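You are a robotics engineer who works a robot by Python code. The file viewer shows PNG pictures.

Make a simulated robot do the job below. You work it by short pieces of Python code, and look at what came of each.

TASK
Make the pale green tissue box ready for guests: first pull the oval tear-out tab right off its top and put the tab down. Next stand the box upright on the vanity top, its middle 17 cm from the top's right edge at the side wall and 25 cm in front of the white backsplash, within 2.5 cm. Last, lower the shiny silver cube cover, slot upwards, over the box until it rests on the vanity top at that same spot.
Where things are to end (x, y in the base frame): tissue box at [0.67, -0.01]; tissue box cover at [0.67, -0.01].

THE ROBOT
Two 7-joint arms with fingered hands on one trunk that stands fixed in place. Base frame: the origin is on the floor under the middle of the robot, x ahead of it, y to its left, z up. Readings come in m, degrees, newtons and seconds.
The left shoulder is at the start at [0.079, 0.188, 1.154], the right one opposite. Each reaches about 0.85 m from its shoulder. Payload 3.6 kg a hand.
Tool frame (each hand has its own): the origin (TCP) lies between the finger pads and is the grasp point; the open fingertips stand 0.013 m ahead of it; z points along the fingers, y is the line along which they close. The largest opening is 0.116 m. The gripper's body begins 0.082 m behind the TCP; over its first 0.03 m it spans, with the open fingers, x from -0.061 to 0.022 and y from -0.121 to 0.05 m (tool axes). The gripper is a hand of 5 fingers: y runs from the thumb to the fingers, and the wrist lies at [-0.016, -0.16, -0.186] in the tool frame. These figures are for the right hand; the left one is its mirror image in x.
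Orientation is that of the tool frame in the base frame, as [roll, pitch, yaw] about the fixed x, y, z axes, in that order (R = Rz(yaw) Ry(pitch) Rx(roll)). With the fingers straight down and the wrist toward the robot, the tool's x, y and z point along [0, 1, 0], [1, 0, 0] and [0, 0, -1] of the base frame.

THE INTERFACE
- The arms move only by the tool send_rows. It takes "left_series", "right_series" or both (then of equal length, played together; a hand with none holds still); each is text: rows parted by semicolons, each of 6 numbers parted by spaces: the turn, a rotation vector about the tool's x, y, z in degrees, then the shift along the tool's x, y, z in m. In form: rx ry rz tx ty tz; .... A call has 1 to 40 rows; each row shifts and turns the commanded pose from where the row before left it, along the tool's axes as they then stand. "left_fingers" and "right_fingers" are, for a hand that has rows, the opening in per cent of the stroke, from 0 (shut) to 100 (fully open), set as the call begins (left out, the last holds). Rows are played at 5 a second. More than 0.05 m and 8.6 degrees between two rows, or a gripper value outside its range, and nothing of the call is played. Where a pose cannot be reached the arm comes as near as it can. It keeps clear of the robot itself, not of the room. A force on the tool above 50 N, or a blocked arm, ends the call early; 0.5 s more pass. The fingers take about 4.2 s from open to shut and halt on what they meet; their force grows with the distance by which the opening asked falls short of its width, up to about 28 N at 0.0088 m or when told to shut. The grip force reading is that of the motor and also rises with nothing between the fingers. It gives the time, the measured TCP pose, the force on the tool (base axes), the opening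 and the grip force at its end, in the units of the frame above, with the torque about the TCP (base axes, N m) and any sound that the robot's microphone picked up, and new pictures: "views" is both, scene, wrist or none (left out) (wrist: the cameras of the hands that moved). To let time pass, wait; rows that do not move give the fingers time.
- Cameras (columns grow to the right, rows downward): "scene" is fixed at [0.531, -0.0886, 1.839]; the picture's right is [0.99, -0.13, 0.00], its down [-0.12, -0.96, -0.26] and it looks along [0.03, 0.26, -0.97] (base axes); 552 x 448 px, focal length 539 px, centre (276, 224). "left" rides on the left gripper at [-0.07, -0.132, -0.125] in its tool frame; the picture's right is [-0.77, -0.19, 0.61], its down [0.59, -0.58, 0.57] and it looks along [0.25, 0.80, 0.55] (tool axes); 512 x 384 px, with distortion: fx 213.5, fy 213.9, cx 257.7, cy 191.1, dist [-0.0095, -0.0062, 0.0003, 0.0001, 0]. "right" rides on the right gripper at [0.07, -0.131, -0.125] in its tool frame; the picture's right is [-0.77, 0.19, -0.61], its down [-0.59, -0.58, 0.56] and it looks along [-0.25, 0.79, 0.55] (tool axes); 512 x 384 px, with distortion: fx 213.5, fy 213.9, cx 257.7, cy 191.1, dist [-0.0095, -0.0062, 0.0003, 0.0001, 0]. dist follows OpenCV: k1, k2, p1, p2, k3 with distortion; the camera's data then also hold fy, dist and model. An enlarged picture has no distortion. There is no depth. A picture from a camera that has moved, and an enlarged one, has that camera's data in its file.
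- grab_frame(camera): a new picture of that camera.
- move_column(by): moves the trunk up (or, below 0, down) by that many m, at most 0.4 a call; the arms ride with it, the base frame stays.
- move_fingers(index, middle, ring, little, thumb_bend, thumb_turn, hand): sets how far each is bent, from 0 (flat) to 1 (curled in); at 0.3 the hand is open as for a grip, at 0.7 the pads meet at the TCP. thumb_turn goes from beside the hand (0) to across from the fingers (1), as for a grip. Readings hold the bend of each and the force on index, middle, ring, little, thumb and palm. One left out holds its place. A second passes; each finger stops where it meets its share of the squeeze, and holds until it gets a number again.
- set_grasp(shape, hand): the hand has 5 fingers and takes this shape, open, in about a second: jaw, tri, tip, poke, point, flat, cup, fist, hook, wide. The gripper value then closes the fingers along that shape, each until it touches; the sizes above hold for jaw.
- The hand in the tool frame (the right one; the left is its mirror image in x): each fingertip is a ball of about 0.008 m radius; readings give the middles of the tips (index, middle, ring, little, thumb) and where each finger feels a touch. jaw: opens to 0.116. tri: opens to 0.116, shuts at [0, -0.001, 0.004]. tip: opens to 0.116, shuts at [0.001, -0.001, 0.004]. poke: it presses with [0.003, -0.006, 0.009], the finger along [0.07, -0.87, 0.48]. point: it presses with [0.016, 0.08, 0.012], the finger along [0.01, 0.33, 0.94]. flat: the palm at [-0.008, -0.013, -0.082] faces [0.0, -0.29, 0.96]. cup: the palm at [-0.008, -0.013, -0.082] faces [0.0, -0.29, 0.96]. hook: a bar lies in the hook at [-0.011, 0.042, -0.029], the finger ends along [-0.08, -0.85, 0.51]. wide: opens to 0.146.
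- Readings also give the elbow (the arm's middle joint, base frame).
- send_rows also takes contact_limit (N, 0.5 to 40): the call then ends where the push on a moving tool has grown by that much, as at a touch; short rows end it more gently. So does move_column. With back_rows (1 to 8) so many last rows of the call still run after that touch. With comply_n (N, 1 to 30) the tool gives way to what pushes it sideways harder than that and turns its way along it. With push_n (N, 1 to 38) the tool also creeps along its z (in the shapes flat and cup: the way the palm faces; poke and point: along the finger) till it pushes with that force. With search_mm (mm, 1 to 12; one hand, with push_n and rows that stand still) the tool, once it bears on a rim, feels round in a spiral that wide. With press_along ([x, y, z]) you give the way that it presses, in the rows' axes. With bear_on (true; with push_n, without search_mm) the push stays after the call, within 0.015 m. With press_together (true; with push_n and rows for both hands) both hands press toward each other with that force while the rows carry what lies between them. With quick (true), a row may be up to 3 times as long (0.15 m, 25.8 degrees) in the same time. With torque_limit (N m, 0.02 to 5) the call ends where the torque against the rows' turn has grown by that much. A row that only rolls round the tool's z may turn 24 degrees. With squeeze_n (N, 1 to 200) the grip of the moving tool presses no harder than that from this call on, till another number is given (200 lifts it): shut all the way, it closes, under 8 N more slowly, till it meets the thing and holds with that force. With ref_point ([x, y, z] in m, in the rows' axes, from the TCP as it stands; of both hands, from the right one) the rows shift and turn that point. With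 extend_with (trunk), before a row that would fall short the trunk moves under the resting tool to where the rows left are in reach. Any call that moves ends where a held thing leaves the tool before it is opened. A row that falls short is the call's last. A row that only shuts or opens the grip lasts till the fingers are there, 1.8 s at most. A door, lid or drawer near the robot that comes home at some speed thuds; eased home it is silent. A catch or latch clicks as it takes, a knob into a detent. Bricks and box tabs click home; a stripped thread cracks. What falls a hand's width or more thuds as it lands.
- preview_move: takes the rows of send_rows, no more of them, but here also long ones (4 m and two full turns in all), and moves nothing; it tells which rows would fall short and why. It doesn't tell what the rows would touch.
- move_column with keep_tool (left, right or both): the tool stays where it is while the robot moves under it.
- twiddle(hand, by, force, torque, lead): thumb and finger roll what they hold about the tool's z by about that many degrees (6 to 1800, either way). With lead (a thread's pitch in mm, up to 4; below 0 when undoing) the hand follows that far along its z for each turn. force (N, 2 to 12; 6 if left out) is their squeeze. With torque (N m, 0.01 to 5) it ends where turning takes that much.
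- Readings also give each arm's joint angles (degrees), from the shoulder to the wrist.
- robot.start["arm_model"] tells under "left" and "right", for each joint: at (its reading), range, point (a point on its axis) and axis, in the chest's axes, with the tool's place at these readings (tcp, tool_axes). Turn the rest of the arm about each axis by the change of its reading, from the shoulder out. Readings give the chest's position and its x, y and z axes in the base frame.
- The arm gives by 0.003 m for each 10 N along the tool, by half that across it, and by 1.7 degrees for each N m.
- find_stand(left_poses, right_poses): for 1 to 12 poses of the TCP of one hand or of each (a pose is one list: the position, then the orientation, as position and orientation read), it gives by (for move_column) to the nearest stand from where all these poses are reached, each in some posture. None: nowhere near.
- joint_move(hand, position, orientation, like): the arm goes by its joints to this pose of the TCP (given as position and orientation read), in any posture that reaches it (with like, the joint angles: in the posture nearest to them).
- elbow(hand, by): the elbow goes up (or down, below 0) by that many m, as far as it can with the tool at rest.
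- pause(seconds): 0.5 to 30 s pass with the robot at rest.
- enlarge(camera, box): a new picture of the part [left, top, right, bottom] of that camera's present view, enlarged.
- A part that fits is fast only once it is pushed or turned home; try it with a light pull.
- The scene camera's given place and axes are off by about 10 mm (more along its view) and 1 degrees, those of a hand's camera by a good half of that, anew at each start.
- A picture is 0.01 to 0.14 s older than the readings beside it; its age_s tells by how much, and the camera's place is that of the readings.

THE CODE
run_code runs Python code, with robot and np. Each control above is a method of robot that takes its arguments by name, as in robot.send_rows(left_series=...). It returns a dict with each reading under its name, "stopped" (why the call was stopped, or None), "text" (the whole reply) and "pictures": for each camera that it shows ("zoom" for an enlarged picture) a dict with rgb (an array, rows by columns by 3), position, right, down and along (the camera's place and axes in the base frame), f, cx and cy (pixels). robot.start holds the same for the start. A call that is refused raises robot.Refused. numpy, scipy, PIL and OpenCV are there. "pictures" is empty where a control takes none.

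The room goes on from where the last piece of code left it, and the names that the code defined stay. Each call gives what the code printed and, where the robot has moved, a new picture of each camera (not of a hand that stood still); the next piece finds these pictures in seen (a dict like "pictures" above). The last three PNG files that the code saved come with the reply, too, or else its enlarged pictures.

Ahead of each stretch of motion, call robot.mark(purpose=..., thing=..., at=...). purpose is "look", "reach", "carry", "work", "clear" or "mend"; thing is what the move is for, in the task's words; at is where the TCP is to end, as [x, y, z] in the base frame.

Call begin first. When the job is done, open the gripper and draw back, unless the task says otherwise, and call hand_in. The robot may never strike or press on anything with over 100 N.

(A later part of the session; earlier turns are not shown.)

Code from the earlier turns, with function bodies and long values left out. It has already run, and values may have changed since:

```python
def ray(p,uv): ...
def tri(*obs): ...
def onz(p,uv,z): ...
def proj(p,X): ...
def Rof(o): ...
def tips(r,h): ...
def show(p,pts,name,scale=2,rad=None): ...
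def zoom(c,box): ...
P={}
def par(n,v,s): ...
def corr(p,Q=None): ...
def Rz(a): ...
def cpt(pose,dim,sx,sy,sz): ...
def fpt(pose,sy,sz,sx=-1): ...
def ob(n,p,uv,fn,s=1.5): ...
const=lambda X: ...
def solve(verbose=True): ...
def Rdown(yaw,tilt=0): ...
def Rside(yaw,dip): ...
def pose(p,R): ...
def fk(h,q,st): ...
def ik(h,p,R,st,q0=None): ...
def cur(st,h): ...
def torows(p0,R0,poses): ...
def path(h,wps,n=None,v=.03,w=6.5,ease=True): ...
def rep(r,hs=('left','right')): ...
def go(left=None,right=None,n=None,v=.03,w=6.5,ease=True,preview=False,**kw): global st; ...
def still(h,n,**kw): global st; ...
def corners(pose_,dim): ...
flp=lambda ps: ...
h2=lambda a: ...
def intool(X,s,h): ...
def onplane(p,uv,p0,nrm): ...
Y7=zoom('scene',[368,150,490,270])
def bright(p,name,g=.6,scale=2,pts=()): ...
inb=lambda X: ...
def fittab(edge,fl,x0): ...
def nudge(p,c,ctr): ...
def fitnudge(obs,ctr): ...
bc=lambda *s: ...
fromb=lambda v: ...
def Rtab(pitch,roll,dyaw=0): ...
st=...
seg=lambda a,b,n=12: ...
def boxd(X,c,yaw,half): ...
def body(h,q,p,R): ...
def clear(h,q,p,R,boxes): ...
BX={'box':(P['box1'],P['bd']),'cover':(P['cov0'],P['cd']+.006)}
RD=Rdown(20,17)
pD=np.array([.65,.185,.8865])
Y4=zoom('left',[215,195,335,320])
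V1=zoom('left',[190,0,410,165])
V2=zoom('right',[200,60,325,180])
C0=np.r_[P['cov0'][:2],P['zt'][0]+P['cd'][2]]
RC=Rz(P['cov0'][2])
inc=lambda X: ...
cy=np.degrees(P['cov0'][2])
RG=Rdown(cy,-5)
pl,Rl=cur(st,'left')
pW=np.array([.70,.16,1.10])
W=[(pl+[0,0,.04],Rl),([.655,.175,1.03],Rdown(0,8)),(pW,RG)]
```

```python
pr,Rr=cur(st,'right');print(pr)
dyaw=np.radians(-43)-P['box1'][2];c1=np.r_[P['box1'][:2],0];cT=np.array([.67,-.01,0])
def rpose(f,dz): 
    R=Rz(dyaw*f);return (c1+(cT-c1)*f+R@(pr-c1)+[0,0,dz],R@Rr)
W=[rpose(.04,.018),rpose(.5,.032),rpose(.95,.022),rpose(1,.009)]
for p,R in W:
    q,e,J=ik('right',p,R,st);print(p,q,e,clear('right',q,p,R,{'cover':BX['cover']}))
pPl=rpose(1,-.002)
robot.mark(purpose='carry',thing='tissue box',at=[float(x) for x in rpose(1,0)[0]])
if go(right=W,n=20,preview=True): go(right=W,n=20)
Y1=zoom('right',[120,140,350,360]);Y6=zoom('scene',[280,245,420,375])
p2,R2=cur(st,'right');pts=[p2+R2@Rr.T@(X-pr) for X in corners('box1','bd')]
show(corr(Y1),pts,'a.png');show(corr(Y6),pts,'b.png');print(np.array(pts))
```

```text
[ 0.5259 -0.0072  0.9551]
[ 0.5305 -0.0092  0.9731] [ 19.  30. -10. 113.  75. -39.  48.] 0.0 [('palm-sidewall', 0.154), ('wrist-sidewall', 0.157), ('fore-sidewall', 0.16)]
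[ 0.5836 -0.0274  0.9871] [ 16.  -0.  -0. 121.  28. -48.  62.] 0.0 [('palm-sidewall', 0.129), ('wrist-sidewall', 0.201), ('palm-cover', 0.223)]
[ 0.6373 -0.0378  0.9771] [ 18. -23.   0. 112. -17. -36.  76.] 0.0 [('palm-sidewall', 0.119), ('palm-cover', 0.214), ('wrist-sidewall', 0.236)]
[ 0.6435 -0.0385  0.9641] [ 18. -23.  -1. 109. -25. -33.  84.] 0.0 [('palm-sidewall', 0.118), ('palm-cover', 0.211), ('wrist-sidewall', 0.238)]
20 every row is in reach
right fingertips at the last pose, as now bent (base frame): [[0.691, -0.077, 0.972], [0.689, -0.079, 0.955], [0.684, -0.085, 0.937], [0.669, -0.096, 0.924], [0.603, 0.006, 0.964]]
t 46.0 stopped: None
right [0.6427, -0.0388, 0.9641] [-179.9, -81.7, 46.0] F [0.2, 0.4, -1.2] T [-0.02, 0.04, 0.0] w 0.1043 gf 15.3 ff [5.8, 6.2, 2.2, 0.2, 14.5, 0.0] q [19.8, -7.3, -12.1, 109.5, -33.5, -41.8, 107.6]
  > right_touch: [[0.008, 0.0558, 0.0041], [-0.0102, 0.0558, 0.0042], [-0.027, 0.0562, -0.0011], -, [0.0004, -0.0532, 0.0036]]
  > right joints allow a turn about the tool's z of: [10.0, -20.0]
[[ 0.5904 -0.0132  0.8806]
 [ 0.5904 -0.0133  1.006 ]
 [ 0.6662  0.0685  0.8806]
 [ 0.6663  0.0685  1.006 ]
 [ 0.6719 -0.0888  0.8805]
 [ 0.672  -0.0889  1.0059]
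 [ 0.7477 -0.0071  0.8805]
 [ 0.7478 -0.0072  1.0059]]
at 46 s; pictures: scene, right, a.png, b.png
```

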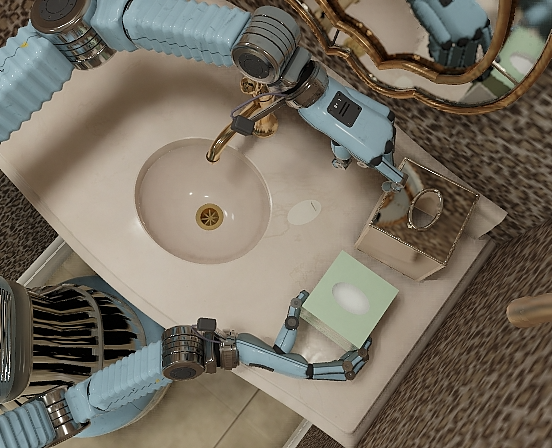

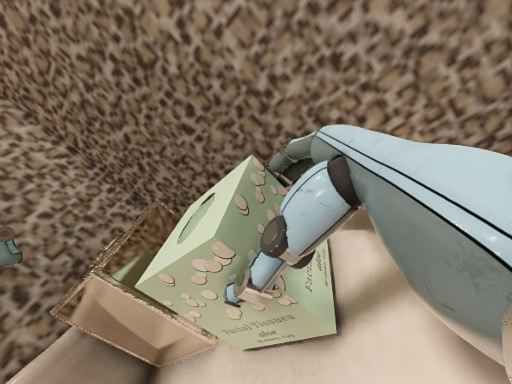

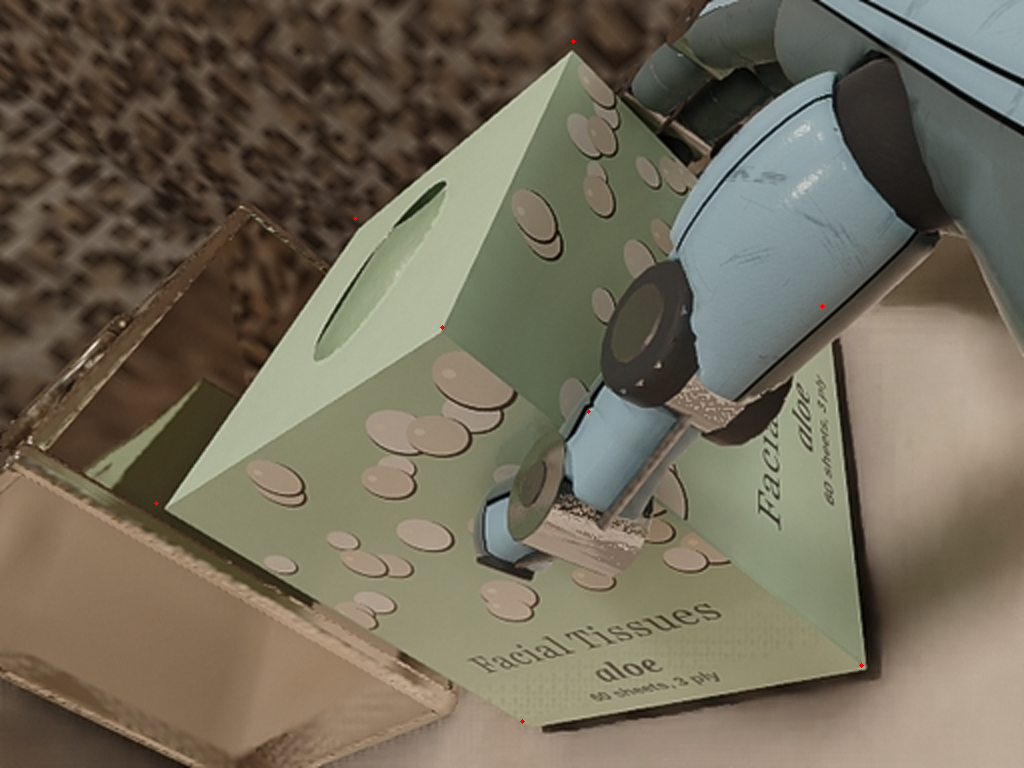

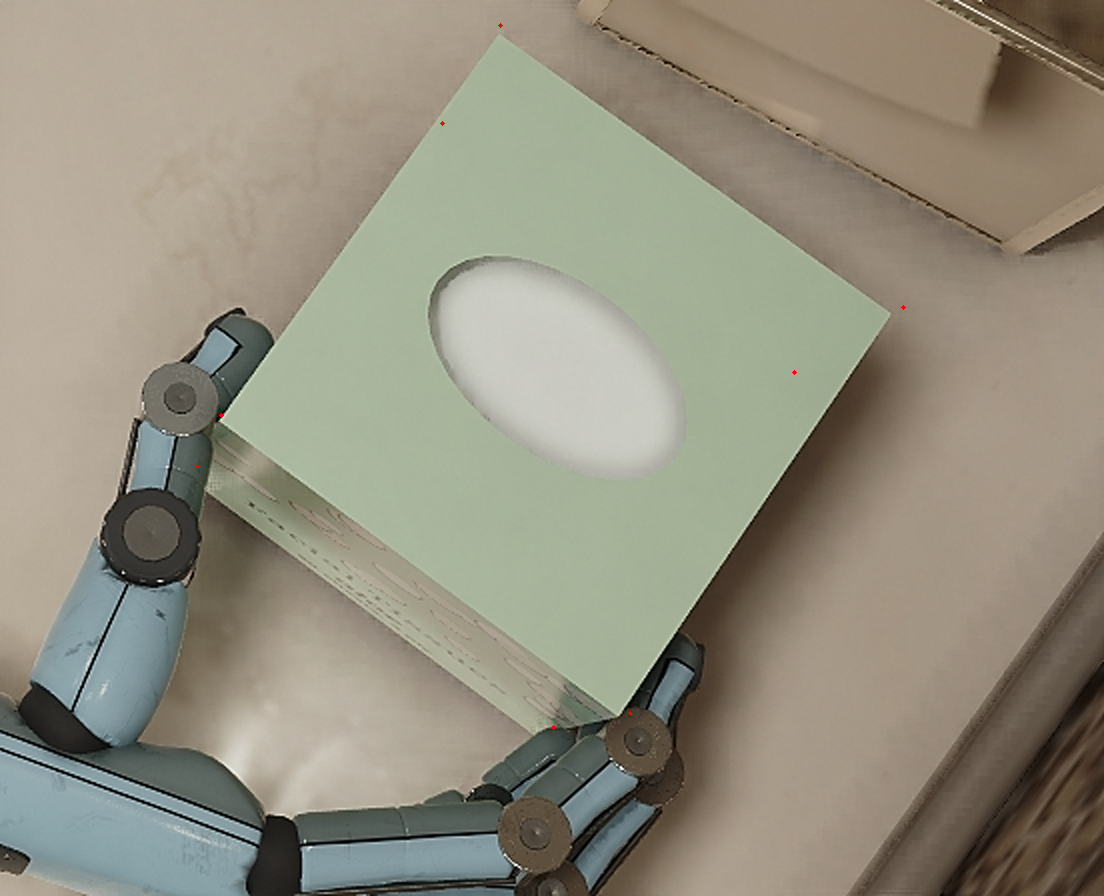

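```python
go(right=[rpose(1,-.003)],n=6,ease=False,contact_limit=3)
pr2,Rr2=cur(st,'right');pBk=np.array([.572,-.112,.965])
W=[(pr2-.03*Rr2[:,2],Rr2),(pBk,Rside(-28,8))]
if go(right=W,n=9,preview=True):
    robot.mark(purpose='clear',thing='tissue box',at=[float(x) for x in pBk])
    st=robot.send_rows(right_series='0 0 0 0 0 0; 0 0 0 0 0 0; 0 0 0 0 0 0; 0 0 0 0 0 0; 0 0 0 0 -0.001 0; 0 0 0 0 -0.001 0',right_fingers=92);rep(st,['right'])
    if max(st['right_finger forces'])<1: go(right=[(W[0][0]-.003*Rr2[:,1],Rr2),W[1]],n=9)
par('box2',[.669,-.01,np.radians(-43)],[.05,.05,.3])
uv=np.array([proj(corr(dict(robot.grab_frame(camera='right')['pictures']['right'],cam='right')),X) for X in corners('box2','bd')])
def zoomon(c,pts,m=12):
    g=robot.grab_frame(camera=c)['pictures'][c];g['cam']=c;uv=np.array([proj(corr(g),X) for X in pts]);H,Wd=g['rgb'].shape[:2]
    return zoom(c,[max(0,uv[:,0].min()-m),max(0,uv[:,1].min()-m),min(Wd,uv[:,0].max()+m),min(H,uv[:,1].max()+m)])
U=[zoomon(c,corners('box2','bd')) for c in ('right','left','scene')]
for u,n in zip(U,'abc'): show(corr(u),corners('box2','bd'),n+'.png')
```

```text
t 47.9 stopped: stopped in row 6 (right hand): the force on the tool changed by as much as was asked; the commanded pose now lies on the row's line, as far along as the tool got
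right [0.6448, -0.0395, 0.9555] [178.5, -81.7, 47.6] F [0.0, -1.2, 1.0] T [-0.03, -0.03, -0.02] w 0.1043 gf 14.9 ff [6.0, 5.5, 2.4, 0.0, 14.5, 0.0] q [21.1, -0.3, -17.3, 108.3, -36.5, -44.7, 118.2]
  > right_touch: [[0.0086, 0.0555, 0.0039], [-0.0101, 0.0563, 0.0037], [-0.0268, 0.0563, -0.001], -, [0.0007, -0.0543, 0.0042]]
  > right joints allow a turn about the tool's z of: [90.0, -20.0]
  > stopped in row 6 (right hand): the force on the tool changed by as much as was asked; the commanded pose now lies on the row's line, as far along as the tool got
9 every row is in reach
right fingertips at the last pose, as now bent (base frame): [[0.627, -0.135, 0.972], [0.626, -0.137, 0.954], [0.623, -0.144, 0.938], [0.611, -0.158, 0.924], [0.52, -0.079, 0.966]]
t 50.5 stopped: None
right [0.6419, -0.0384, 0.955] [179.1, -81.8, 46.9] F [0.5, -0.2, 0.6] T [0.01, 0.01, -0.01] w 0.1353 gf 0.1 ff [0.0, 0.0, 0.0, 0.0, 0.1, 0.1] q [21.7, 1.9, -19.1, 108.4, -37.1, -46.2, 121.4]
  > right joints allow a turn about the tool's z of: [130.0, -20.0]
t 52.9 stopped: None
right [0.573, -0.1106, 0.9657] [-177.9, -81.8, 60.0] F [0.3, 0.0, -0.3] T [0.0, 0.01, 0.0] w 0.1353 gf 0.1 ff [0.0, 0.1, 0.0, 0.0, 0.1, 0.1] q [12.1, 34.7, -17.6, 125.6, -5.8, -38.1, 123.6]
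  > right joints allow a turn about the tool's z of: [180.0, -140.0]
at 53 s; pictures: scene, right, a.png, b.png, c.png
```

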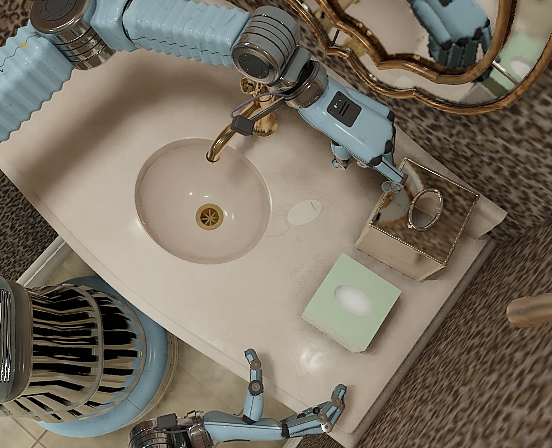

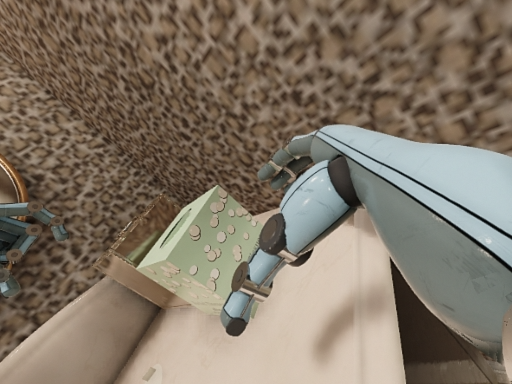

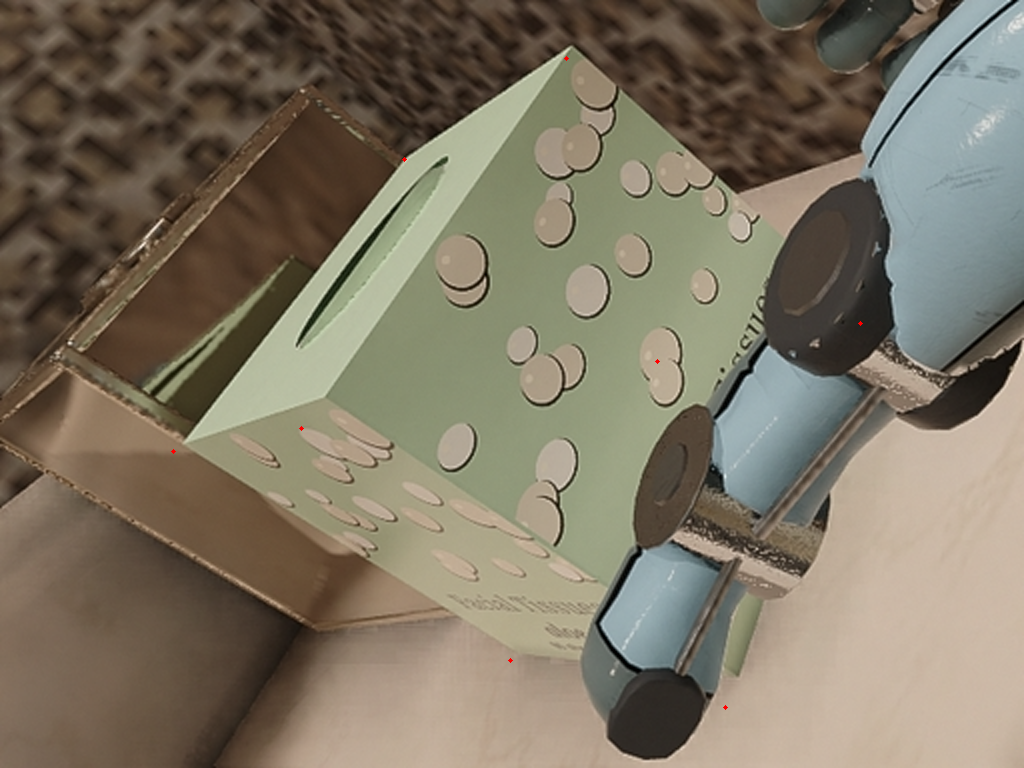

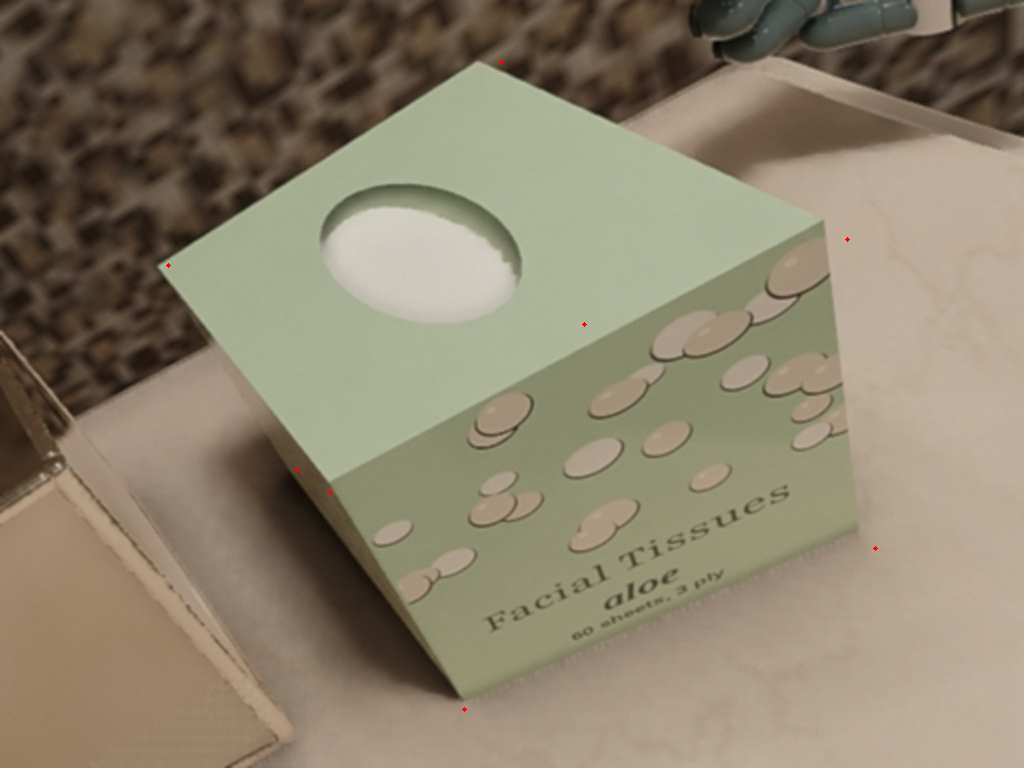

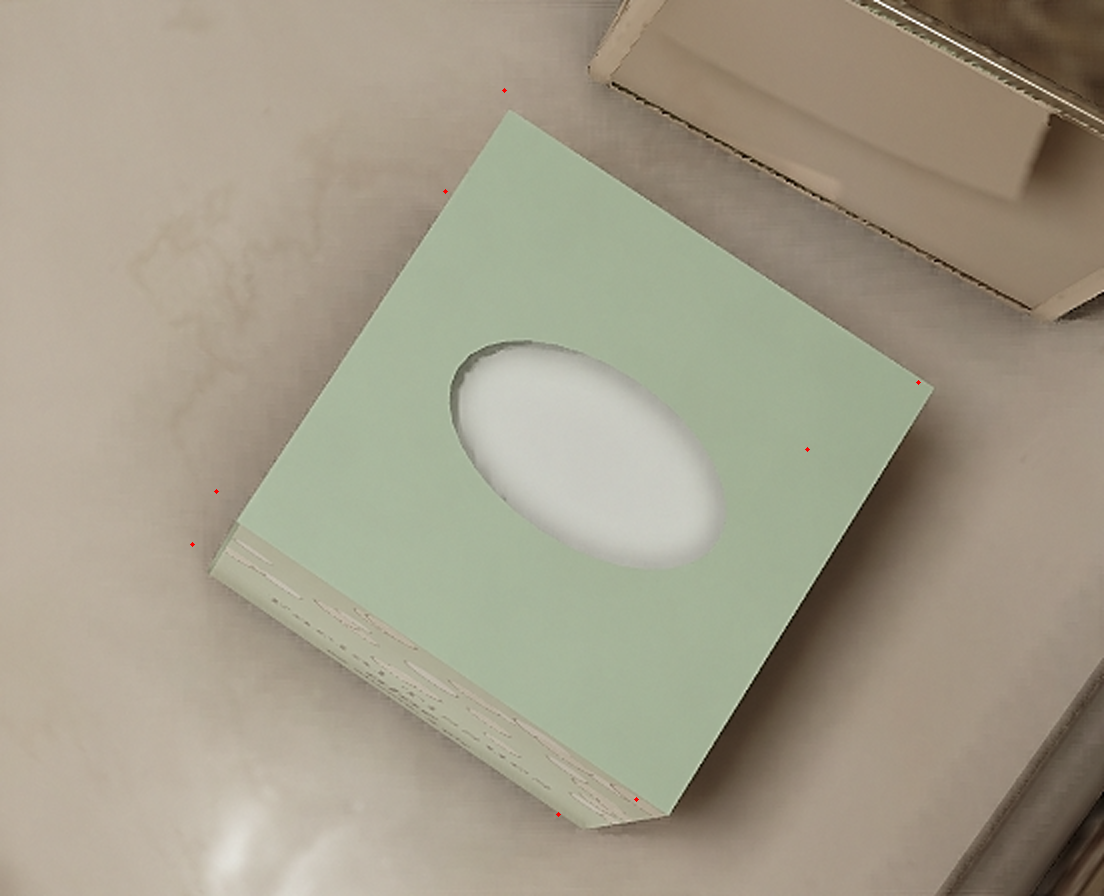

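```python
for p,uv,s in [(U[0],(186,442),(-1,1,1)),(U[0],(327,398),(-1,-1,1)),(U[0],(572,44),(1,-1,1)),(U[0],(738,678),(-1,-1,0)),(U[0],(518,653),(-1,1,0)),
 (U[1],(158,267),(1,1,1)),(U[1],(480,61),(1,-1,1)),(U[1],(824,220),(-1,-1,1)),(U[1],(331,482),(-1,1,1)),(U[1],(462,700),(-1,1,0)),(U[1],(858,531),(-1,-1,0)),
 (U[2],(510,110),(-1,1,1)),(U[2],(934,387),(1,1,1)),(U[2],(668,816),(1,-1,1)),(U[2],(237,521),(-1,-1,1)),(U[2],(209,571),(-1,-1,0)),(U[2],(586,829),(1,-1,0))]:
    ob('box3'+str(s),p,h2(uv),cpt('box2','bd',*s),2)
solve();print(np.degrees(P['box2'][2]))
C0=np.r_[P['cov0'][:2],P['zt'][0]+P['cd'][2]];RC=Rz(P['cov0'][2]);cy=np.degrees(P['cov0'][2]);RG=Rdown(cy,-5);print(C0)
pG=C0+RC@[-.0425,0,.03]
robot.mark(purpose='reach',thing='tissue box cover',at=[float(x) for x in C0+RC@[-.0425,0,-.01]])
if np.linalg.norm(P['box2'][:2]-[.67,-.01])<.012 and go(left=[(pG,RG)],n=8,preview=True):
    st=robot.set_grasp(shape='tri',hand='left')
    go(left=[(pG,RG)],n=8,left_fingers=53);print(st['left_fingertips']);print(np.array([inc(x) for x in tips(st,'left')]))
    top=[cpt('cov0','cd',a,b,1)(P) for a in(-1,1) for b in(-1,1)]
    U=[zoomon(c,top+list(tips(st,'left')),8) for c in ('right','left','scene')]
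    for u,n in zip(U,'abc'): bright(u,n+'.png',pts=top+[C0]+list(tips(st,'left')))
```

```text
scene [-0.0069 -0.0007 -0.0138  0.0083  0.0051 -0.0122] +- [0.0034 0.0035 0.0021 0.003  0.0029 0.0022]
left [-0.0031  0.0106  0.0035  0.     -0.0024  0.0111] +- [0.0026 0.0022 0.0015 0.0007 0.0008 0.0008]
right [-0.0036  0.0015 -0.0001  0.0013  0.0061  0.0027] +- [0.002  0.0022 0.0018 0.0007 0.0008 0.0008]
zt [0.8715] +- [0.0008]
bd [0.1113 0.1115 0.1254] +- [0.0004 0.0004 0.0007]
box0 [0.5226 0.0303 0.2262] +- [0.0006 0.0004 0.0025]
cd [0.1271 0.1279 0.1641] +- [0.0008 0.0009 0.0009]
cov0 [ 0.8008  0.1098 -0.6334] +- [0.001  0.0006 0.0048]
flap [0.0201 0.009  0.0101 0.0013] +- [0.0002 0.0001 0.0003 0.0003]
box1 [0.5174 0.0306 0.2366] +- [0.0006 0.0005 0.0043]
box2 [ 0.6734 -0.0137 -0.715 ] +- [0.0006 0.0005 0.004 ]
res box2(-1, 1, 1) right [-2.9169  1.2024]
res box2(1, 1, 1) left [-0.9956 -3.3758]
-40.9640385408716
[0.8008 0.1098 1.0356]
8 every row is in reach
left fingertips at the last pose, as now bent (base frame): [[0.797, 0.11, 1.063], [0.753, 0.156, 1.104], [0.756, 0.173, 1.113], [0.76, 0.184, 1.122], [0.733, 0.158, 1.056]]
t 56.1 stopped: None
left [0.7657, 0.1344, 1.0638] [175.1, 0.1, 53.5] F [0.1, 0.6, 0.5] T [0.03, 0.02, -0.01] w 0.0612 gf 0.0 ff [0.0, 0.0, 0.0, 0.0, 0.1, 0.0] q [88.0, 49.2, -54.2, 52.6, 96.7, -52.9, -19.4]
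  > left joints allow a turn about the tool's z of: [10.0, -90.0]
[[-0.0078, 0.0376, 0.0034], [0.0095, 0.038, 0.0043], [0.0242, -0.0272, -0.0512], [0.037, -0.0293, -0.0606], [0.0001, -0.0398, 0.0051]]
[[-0.0051 -0.0089  0.028 ]
 [-0.0046  0.0084  0.0271]
 [-0.0742  0.0235  0.0768]
 [-0.0771  0.0363  0.086 ]
 [-0.0821 -0.0007  0.0197]]
at 56 s; pictures: scene, left, a.png, b.png, c.png
```

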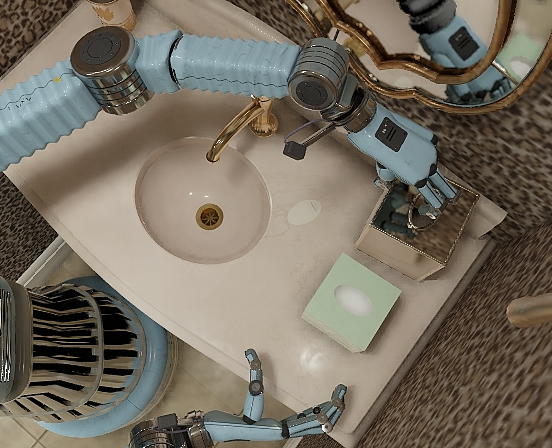

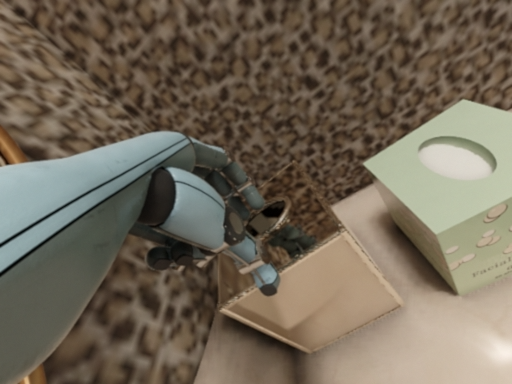

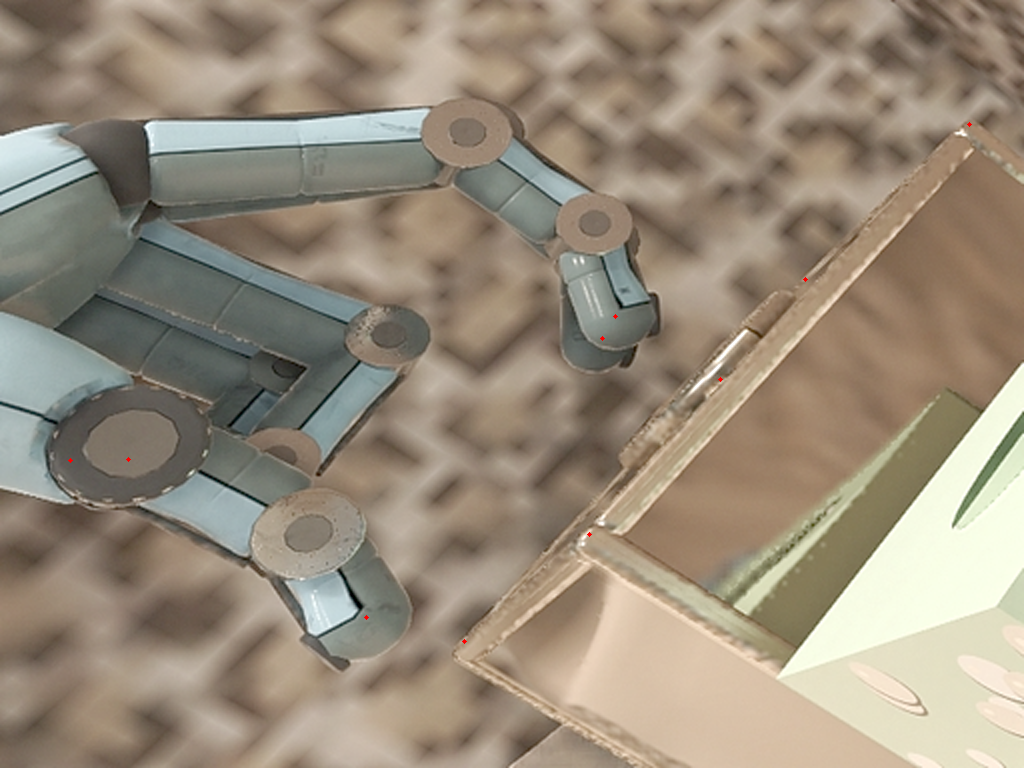

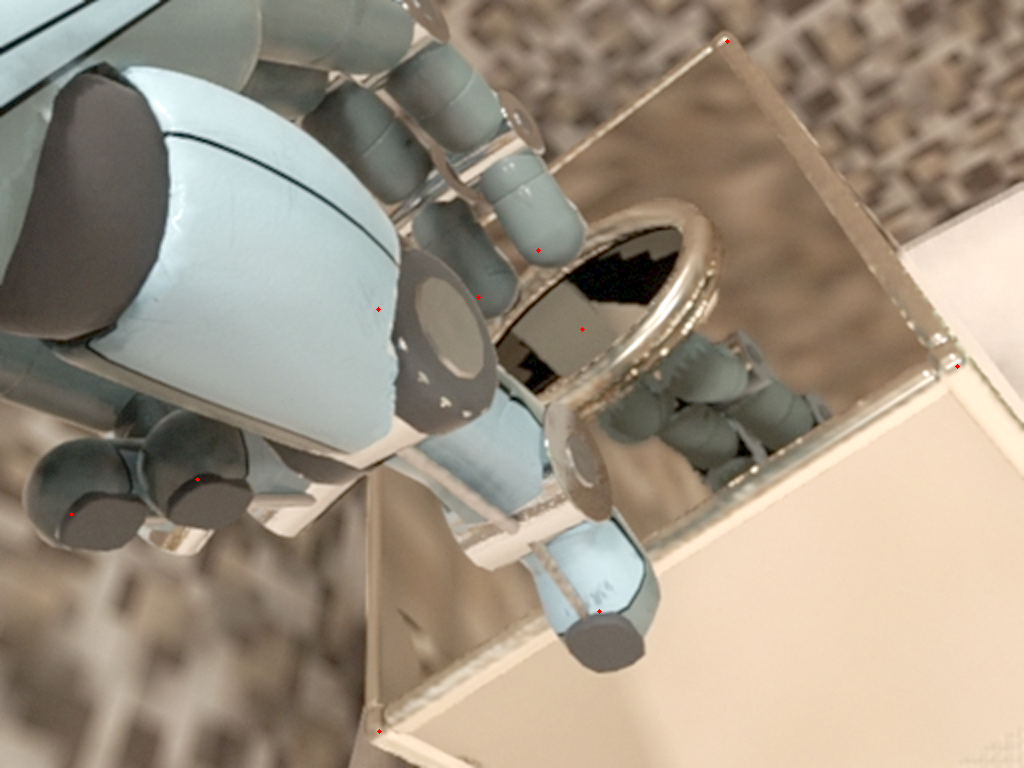

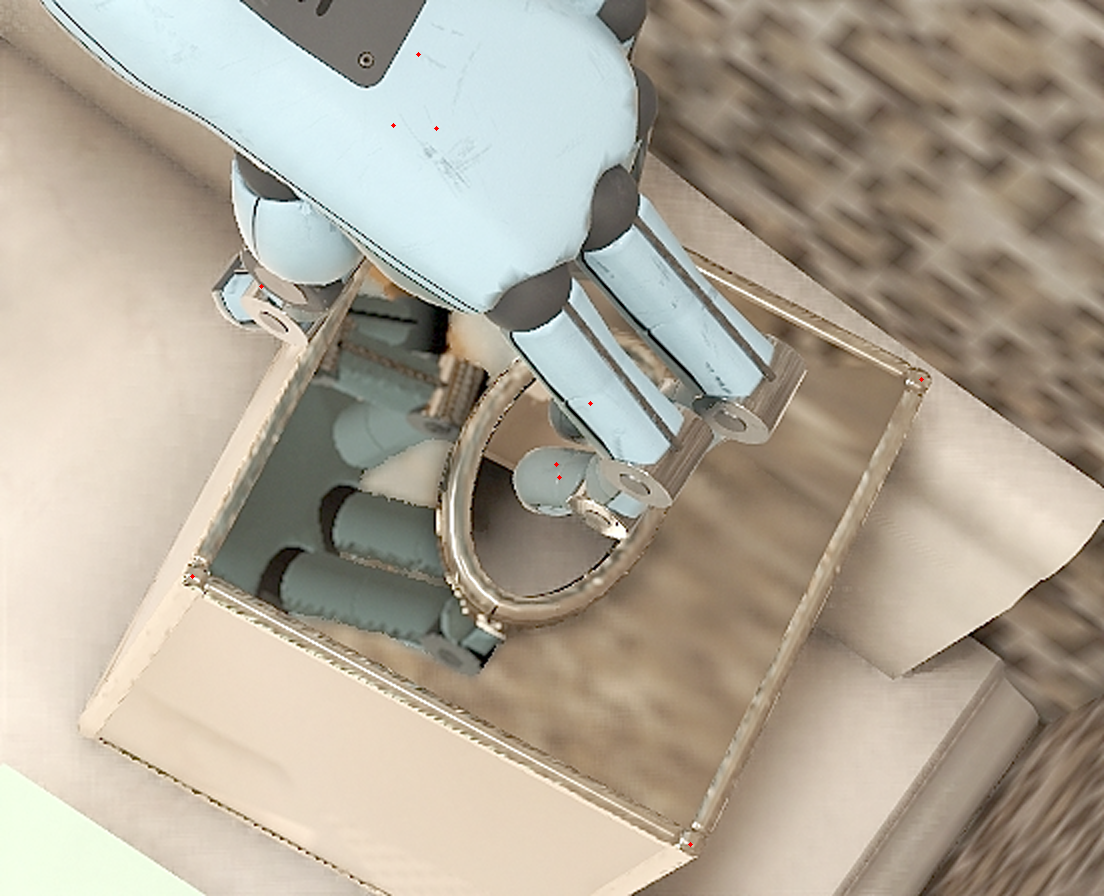

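```python
u0=corr(U[0])
for n,uv,y in [('idx tip',(615,316),-.009),('idx DIP',(594,223),-.018),('idx PIP',(467,132),-.018),('idx pad',(585,330),-.009),('idx pad2',(558,262),-.009),('idx nail',(660,310),-.009),('ring PIP',(388,335),.016),('ring PIP low',(425,358),.016),('th IP',(308,534),-.01),('th pad',(410,600),0),('th pad2',(366,540),0),('th prox',(310,475),0),('ring top',(705,365),0),('ring end1',(622,460),0),('ring end2',(790,295),0)]:
    print(n,inc(onplane(u0,h2(uv),C0+RC[:,1]*y,RC[:,1])))
for p,uv,s in [(U[1],(949,359),(-1,-1,1)),(U[1],(378,720),(-1,1,1)),(U[1],(726,43),(1,-1,1)),(U[0],(593,541),(-1,-1,1)),(U[0],(467,653),(-1,1,1)),(U[0],(969,134),(1,-1,1))]:
    ob('cov3'+str(s),p,h2(uv),cpt('cov0','cd',*s),2.5)
solve(False);print(P['cov0'],P['cd'],P['zt'],P['box2'])
```

```text
idx tip [-0.0051 -0.009   0.0285]
idx DIP [ 0.0066 -0.018   0.0467]
idx PIP [ 0.0069 -0.018   0.0801]
idx pad [-0.0117 -0.009   0.0309]
idx pad2 [-0.0022 -0.009   0.0463]
idx nail [ 0.0022 -0.009   0.0222]
ring PIP [-0.0284  0.016   0.0614]
ring PIP low [-0.0282  0.016   0.0522]
th IP [-0.0764 -0.01    0.0395]
th pad [-0.0752  0.      0.0161]
th pad2 [-0.0698 -0.      0.0312]
th prox [-0.0648  0.      0.0486]
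ring top [0.0009 0.     0.0053]
ring end1 [-0.0284 -0.      0.0041]
ring end2 [0.0283 0.     0.0019]
[ 0.8011  0.11   -0.6342] [0.1268 0.1278 0.164 ] [0.8717] [ 0.6735 -0.0135 -0.7155]
at 56 s; pictures: none, as the robot has not moved
```

```python
C0=np.r_[P['cov0'][:2],P['zt'][0]+P['cd'][2]];RC=Rz(P['cov0'][2]);cy=np.degrees(P['cov0'][2]);RG=Rdown(cy,-3.5)
pG=C0+RC@[-.041,0,-.006]
go(left=[(pG,RG)],n=9,ease=False,contact_limit=4);print(np.array([inc(x) for x in tips(st,'left')]))
if not st['stopped'] and max(st['left_finger forces'])<1:
    still('left',4,left_fingers=15,squeeze_n=16);print(np.array([inc(x) for x in tips(st,'left')]))
top=[cpt('cov0','cd',a,b,1)(P) for a in(-1,1) for b in(-1,1)]
U=[zoomon(c,corners('cov0','cd')+list(tips(st,'left')),8) for c in ('right','left','scene')]
for u,n in zip(U,'abc'): bright(u,n+'.png',pts=corners('cov0','cd'),g=.8)
```

```text
t 58.2 stopped: None
left [0.7679, 0.1333, 1.0294] [176.3, 0.2, 53.5] F [-0.5, 0.1, 0.6] T [-0.01, 0.02, 0.05] w 0.0612 gf 0.1 ff [0.1, 0.1, 0.0, 0.0, 0.3, 0.0] q [85.4, 47.5, -54.3, 51.7, 95.8, -51.3, -20.6]
  > left joints allow a turn about the tool's z of: [10.0, -90.0]
[[-0.0029 -0.0088 -0.0073]
 [-0.0024  0.0085 -0.0082]
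 [-0.071   0.0236  0.0429]
 [-0.0736  0.0364  0.0521]
 [-0.08   -0.0007 -0.014 ]]
t 60.4 stopped: None
left [0.7694, 0.1323, 1.0295] [176.8, 0.2, 53.5] F [0.7, 0.2, -1.4] T [0.13, 0.19, 0.06] w 0.04 gf 16.1 ff [9.2, 7.4, 0.0, 0.1, 15.5, 0.0] q [85.6, 47.4, -54.5, 51.5, 95.6, -51.7, -20.4]
  > left_mean force: [-0.93, 0.55, -0.06]
  > left_touch: [[-0.0097, 0.028, -0.0019], [0.0096, 0.0261, -0.0026], -, -, [-0.0022, -0.0165, -0.009]]
  > right_mean force: [-0.03, -0.09, -0.1]
  > left joints allow a turn about the tool's z of: [10.0, -90.0]
[[-0.0121 -0.0098 -0.0096]
 [-0.0125  0.0086 -0.0091]
 [-0.0681  0.0256  0.0564]
 [-0.0688  0.0375  0.0643]
 [-0.065  -0.0006 -0.0131]]
at 60 s; pictures: scene, left, a.png, b.png, c.png
```

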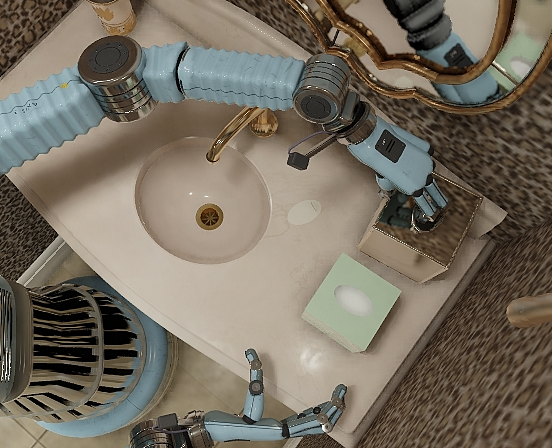

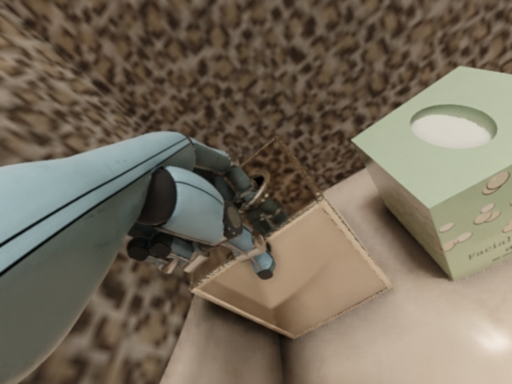

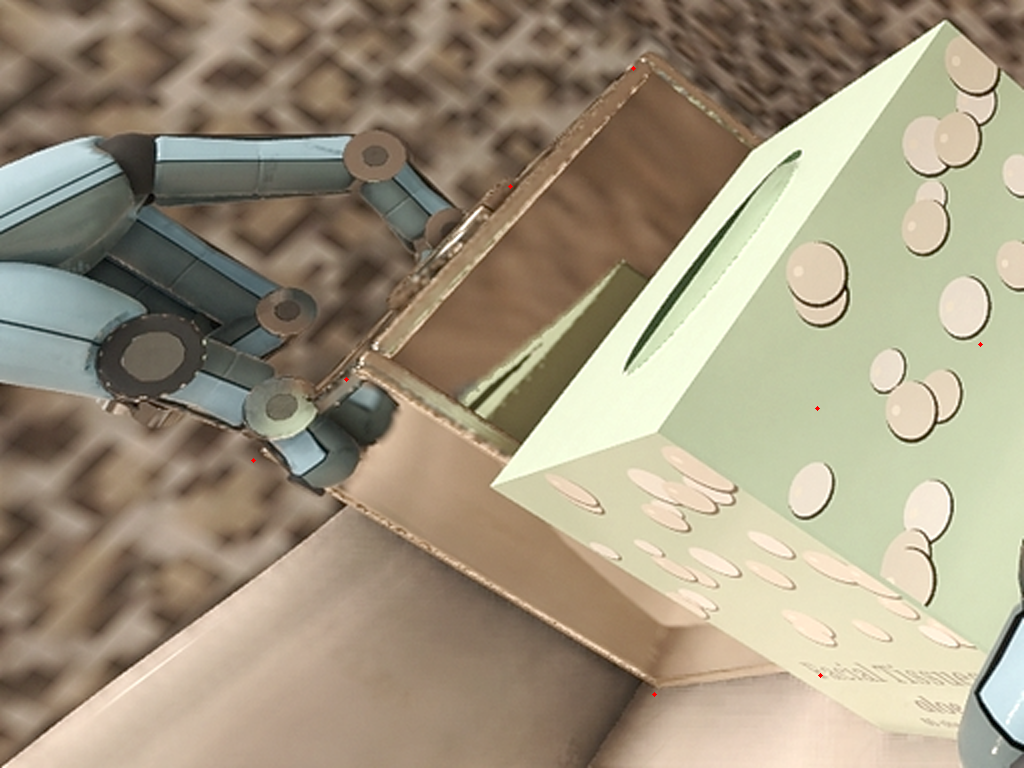

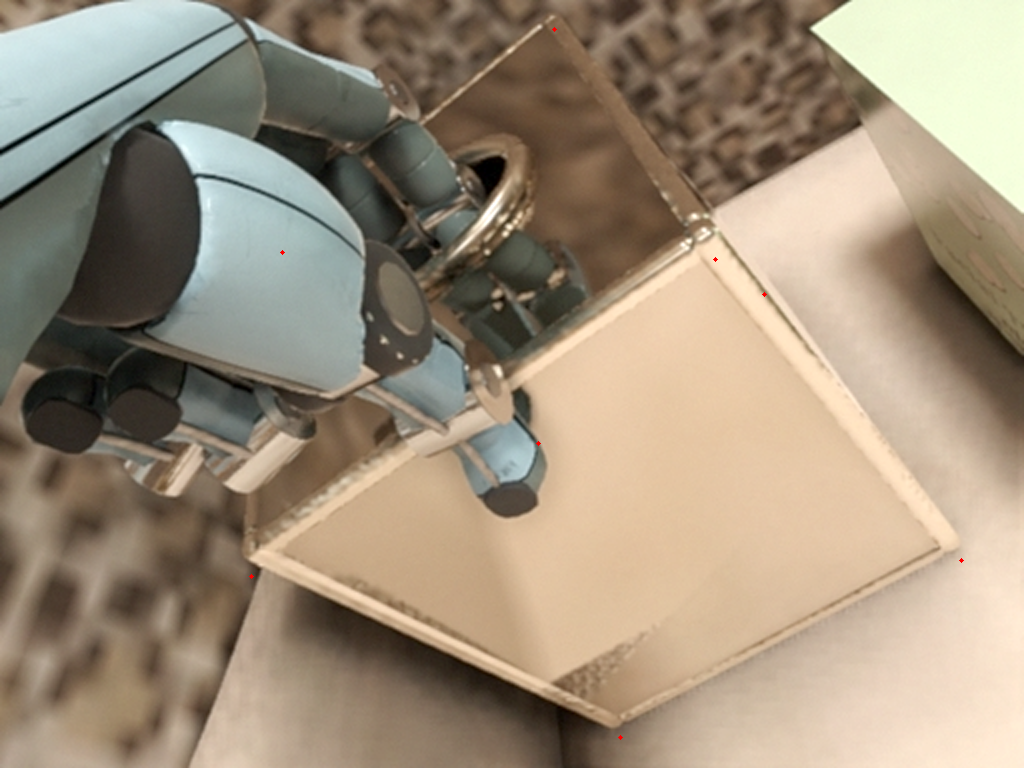

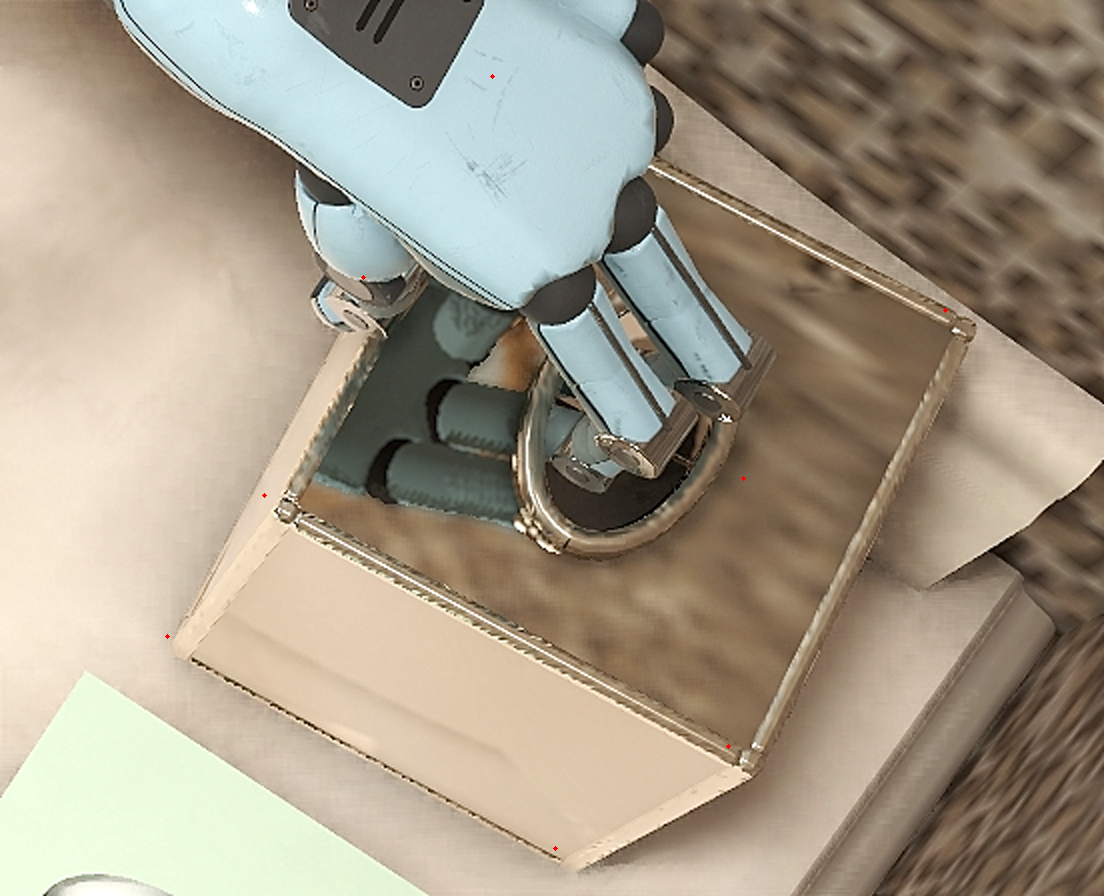

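```python
pl,Rl=cur(st,'left');SG=st
robot.mark(purpose='carry',thing='tissue box cover',at=[.6405,.015,1.03])
go(left=[(pl+RC@[-.002,-.006,.03],Rl)],n=7);print(st['left_fingertips'])
p2,R2=cur(st,'left');pts=[p2+R2@Rl.T@(X+RC@[.005,0,0]-pl) for X in corners('cov0','cd')]
U=[zoomon(c,pts,14) for c in ('right','left','scene')]
for u,n in zip(U,'abc'): bright(u,n+'.png',pts=pts,g=.9)
```

```text
t 62.7 stopped: None
left [0.7624, 0.1292, 1.0589] [176.5, 0.1, 53.5] F [0.2, -0.5, -7.0] T [0.18, 0.26, 0.0] w 0.0399 gf 16.3 ff [10.0, 9.1, 0.0, 0.0, 16.3, 0.0] q [87.9, 48.7, -53.8, 53.2, 95.0, -54.2, -17.8]
  > left_touch: [[-0.0102, 0.0268, -0.0019], [0.0089, 0.0268, -0.0011], -, -, [-0.0025, -0.0168, -0.0098]]
  > left joints allow a turn about the tool's z of: [10.0, -90.0]
[[-0.0089, 0.0265, 0.0049], [0.0085, 0.0257, 0.0046], [0.0254, -0.0251, -0.0652], [0.038, -0.0261, -0.0722], [0.001, -0.0262, 0.0053]]
at 63 s; pictures: scene, left, a.png, b.png, c.png
```

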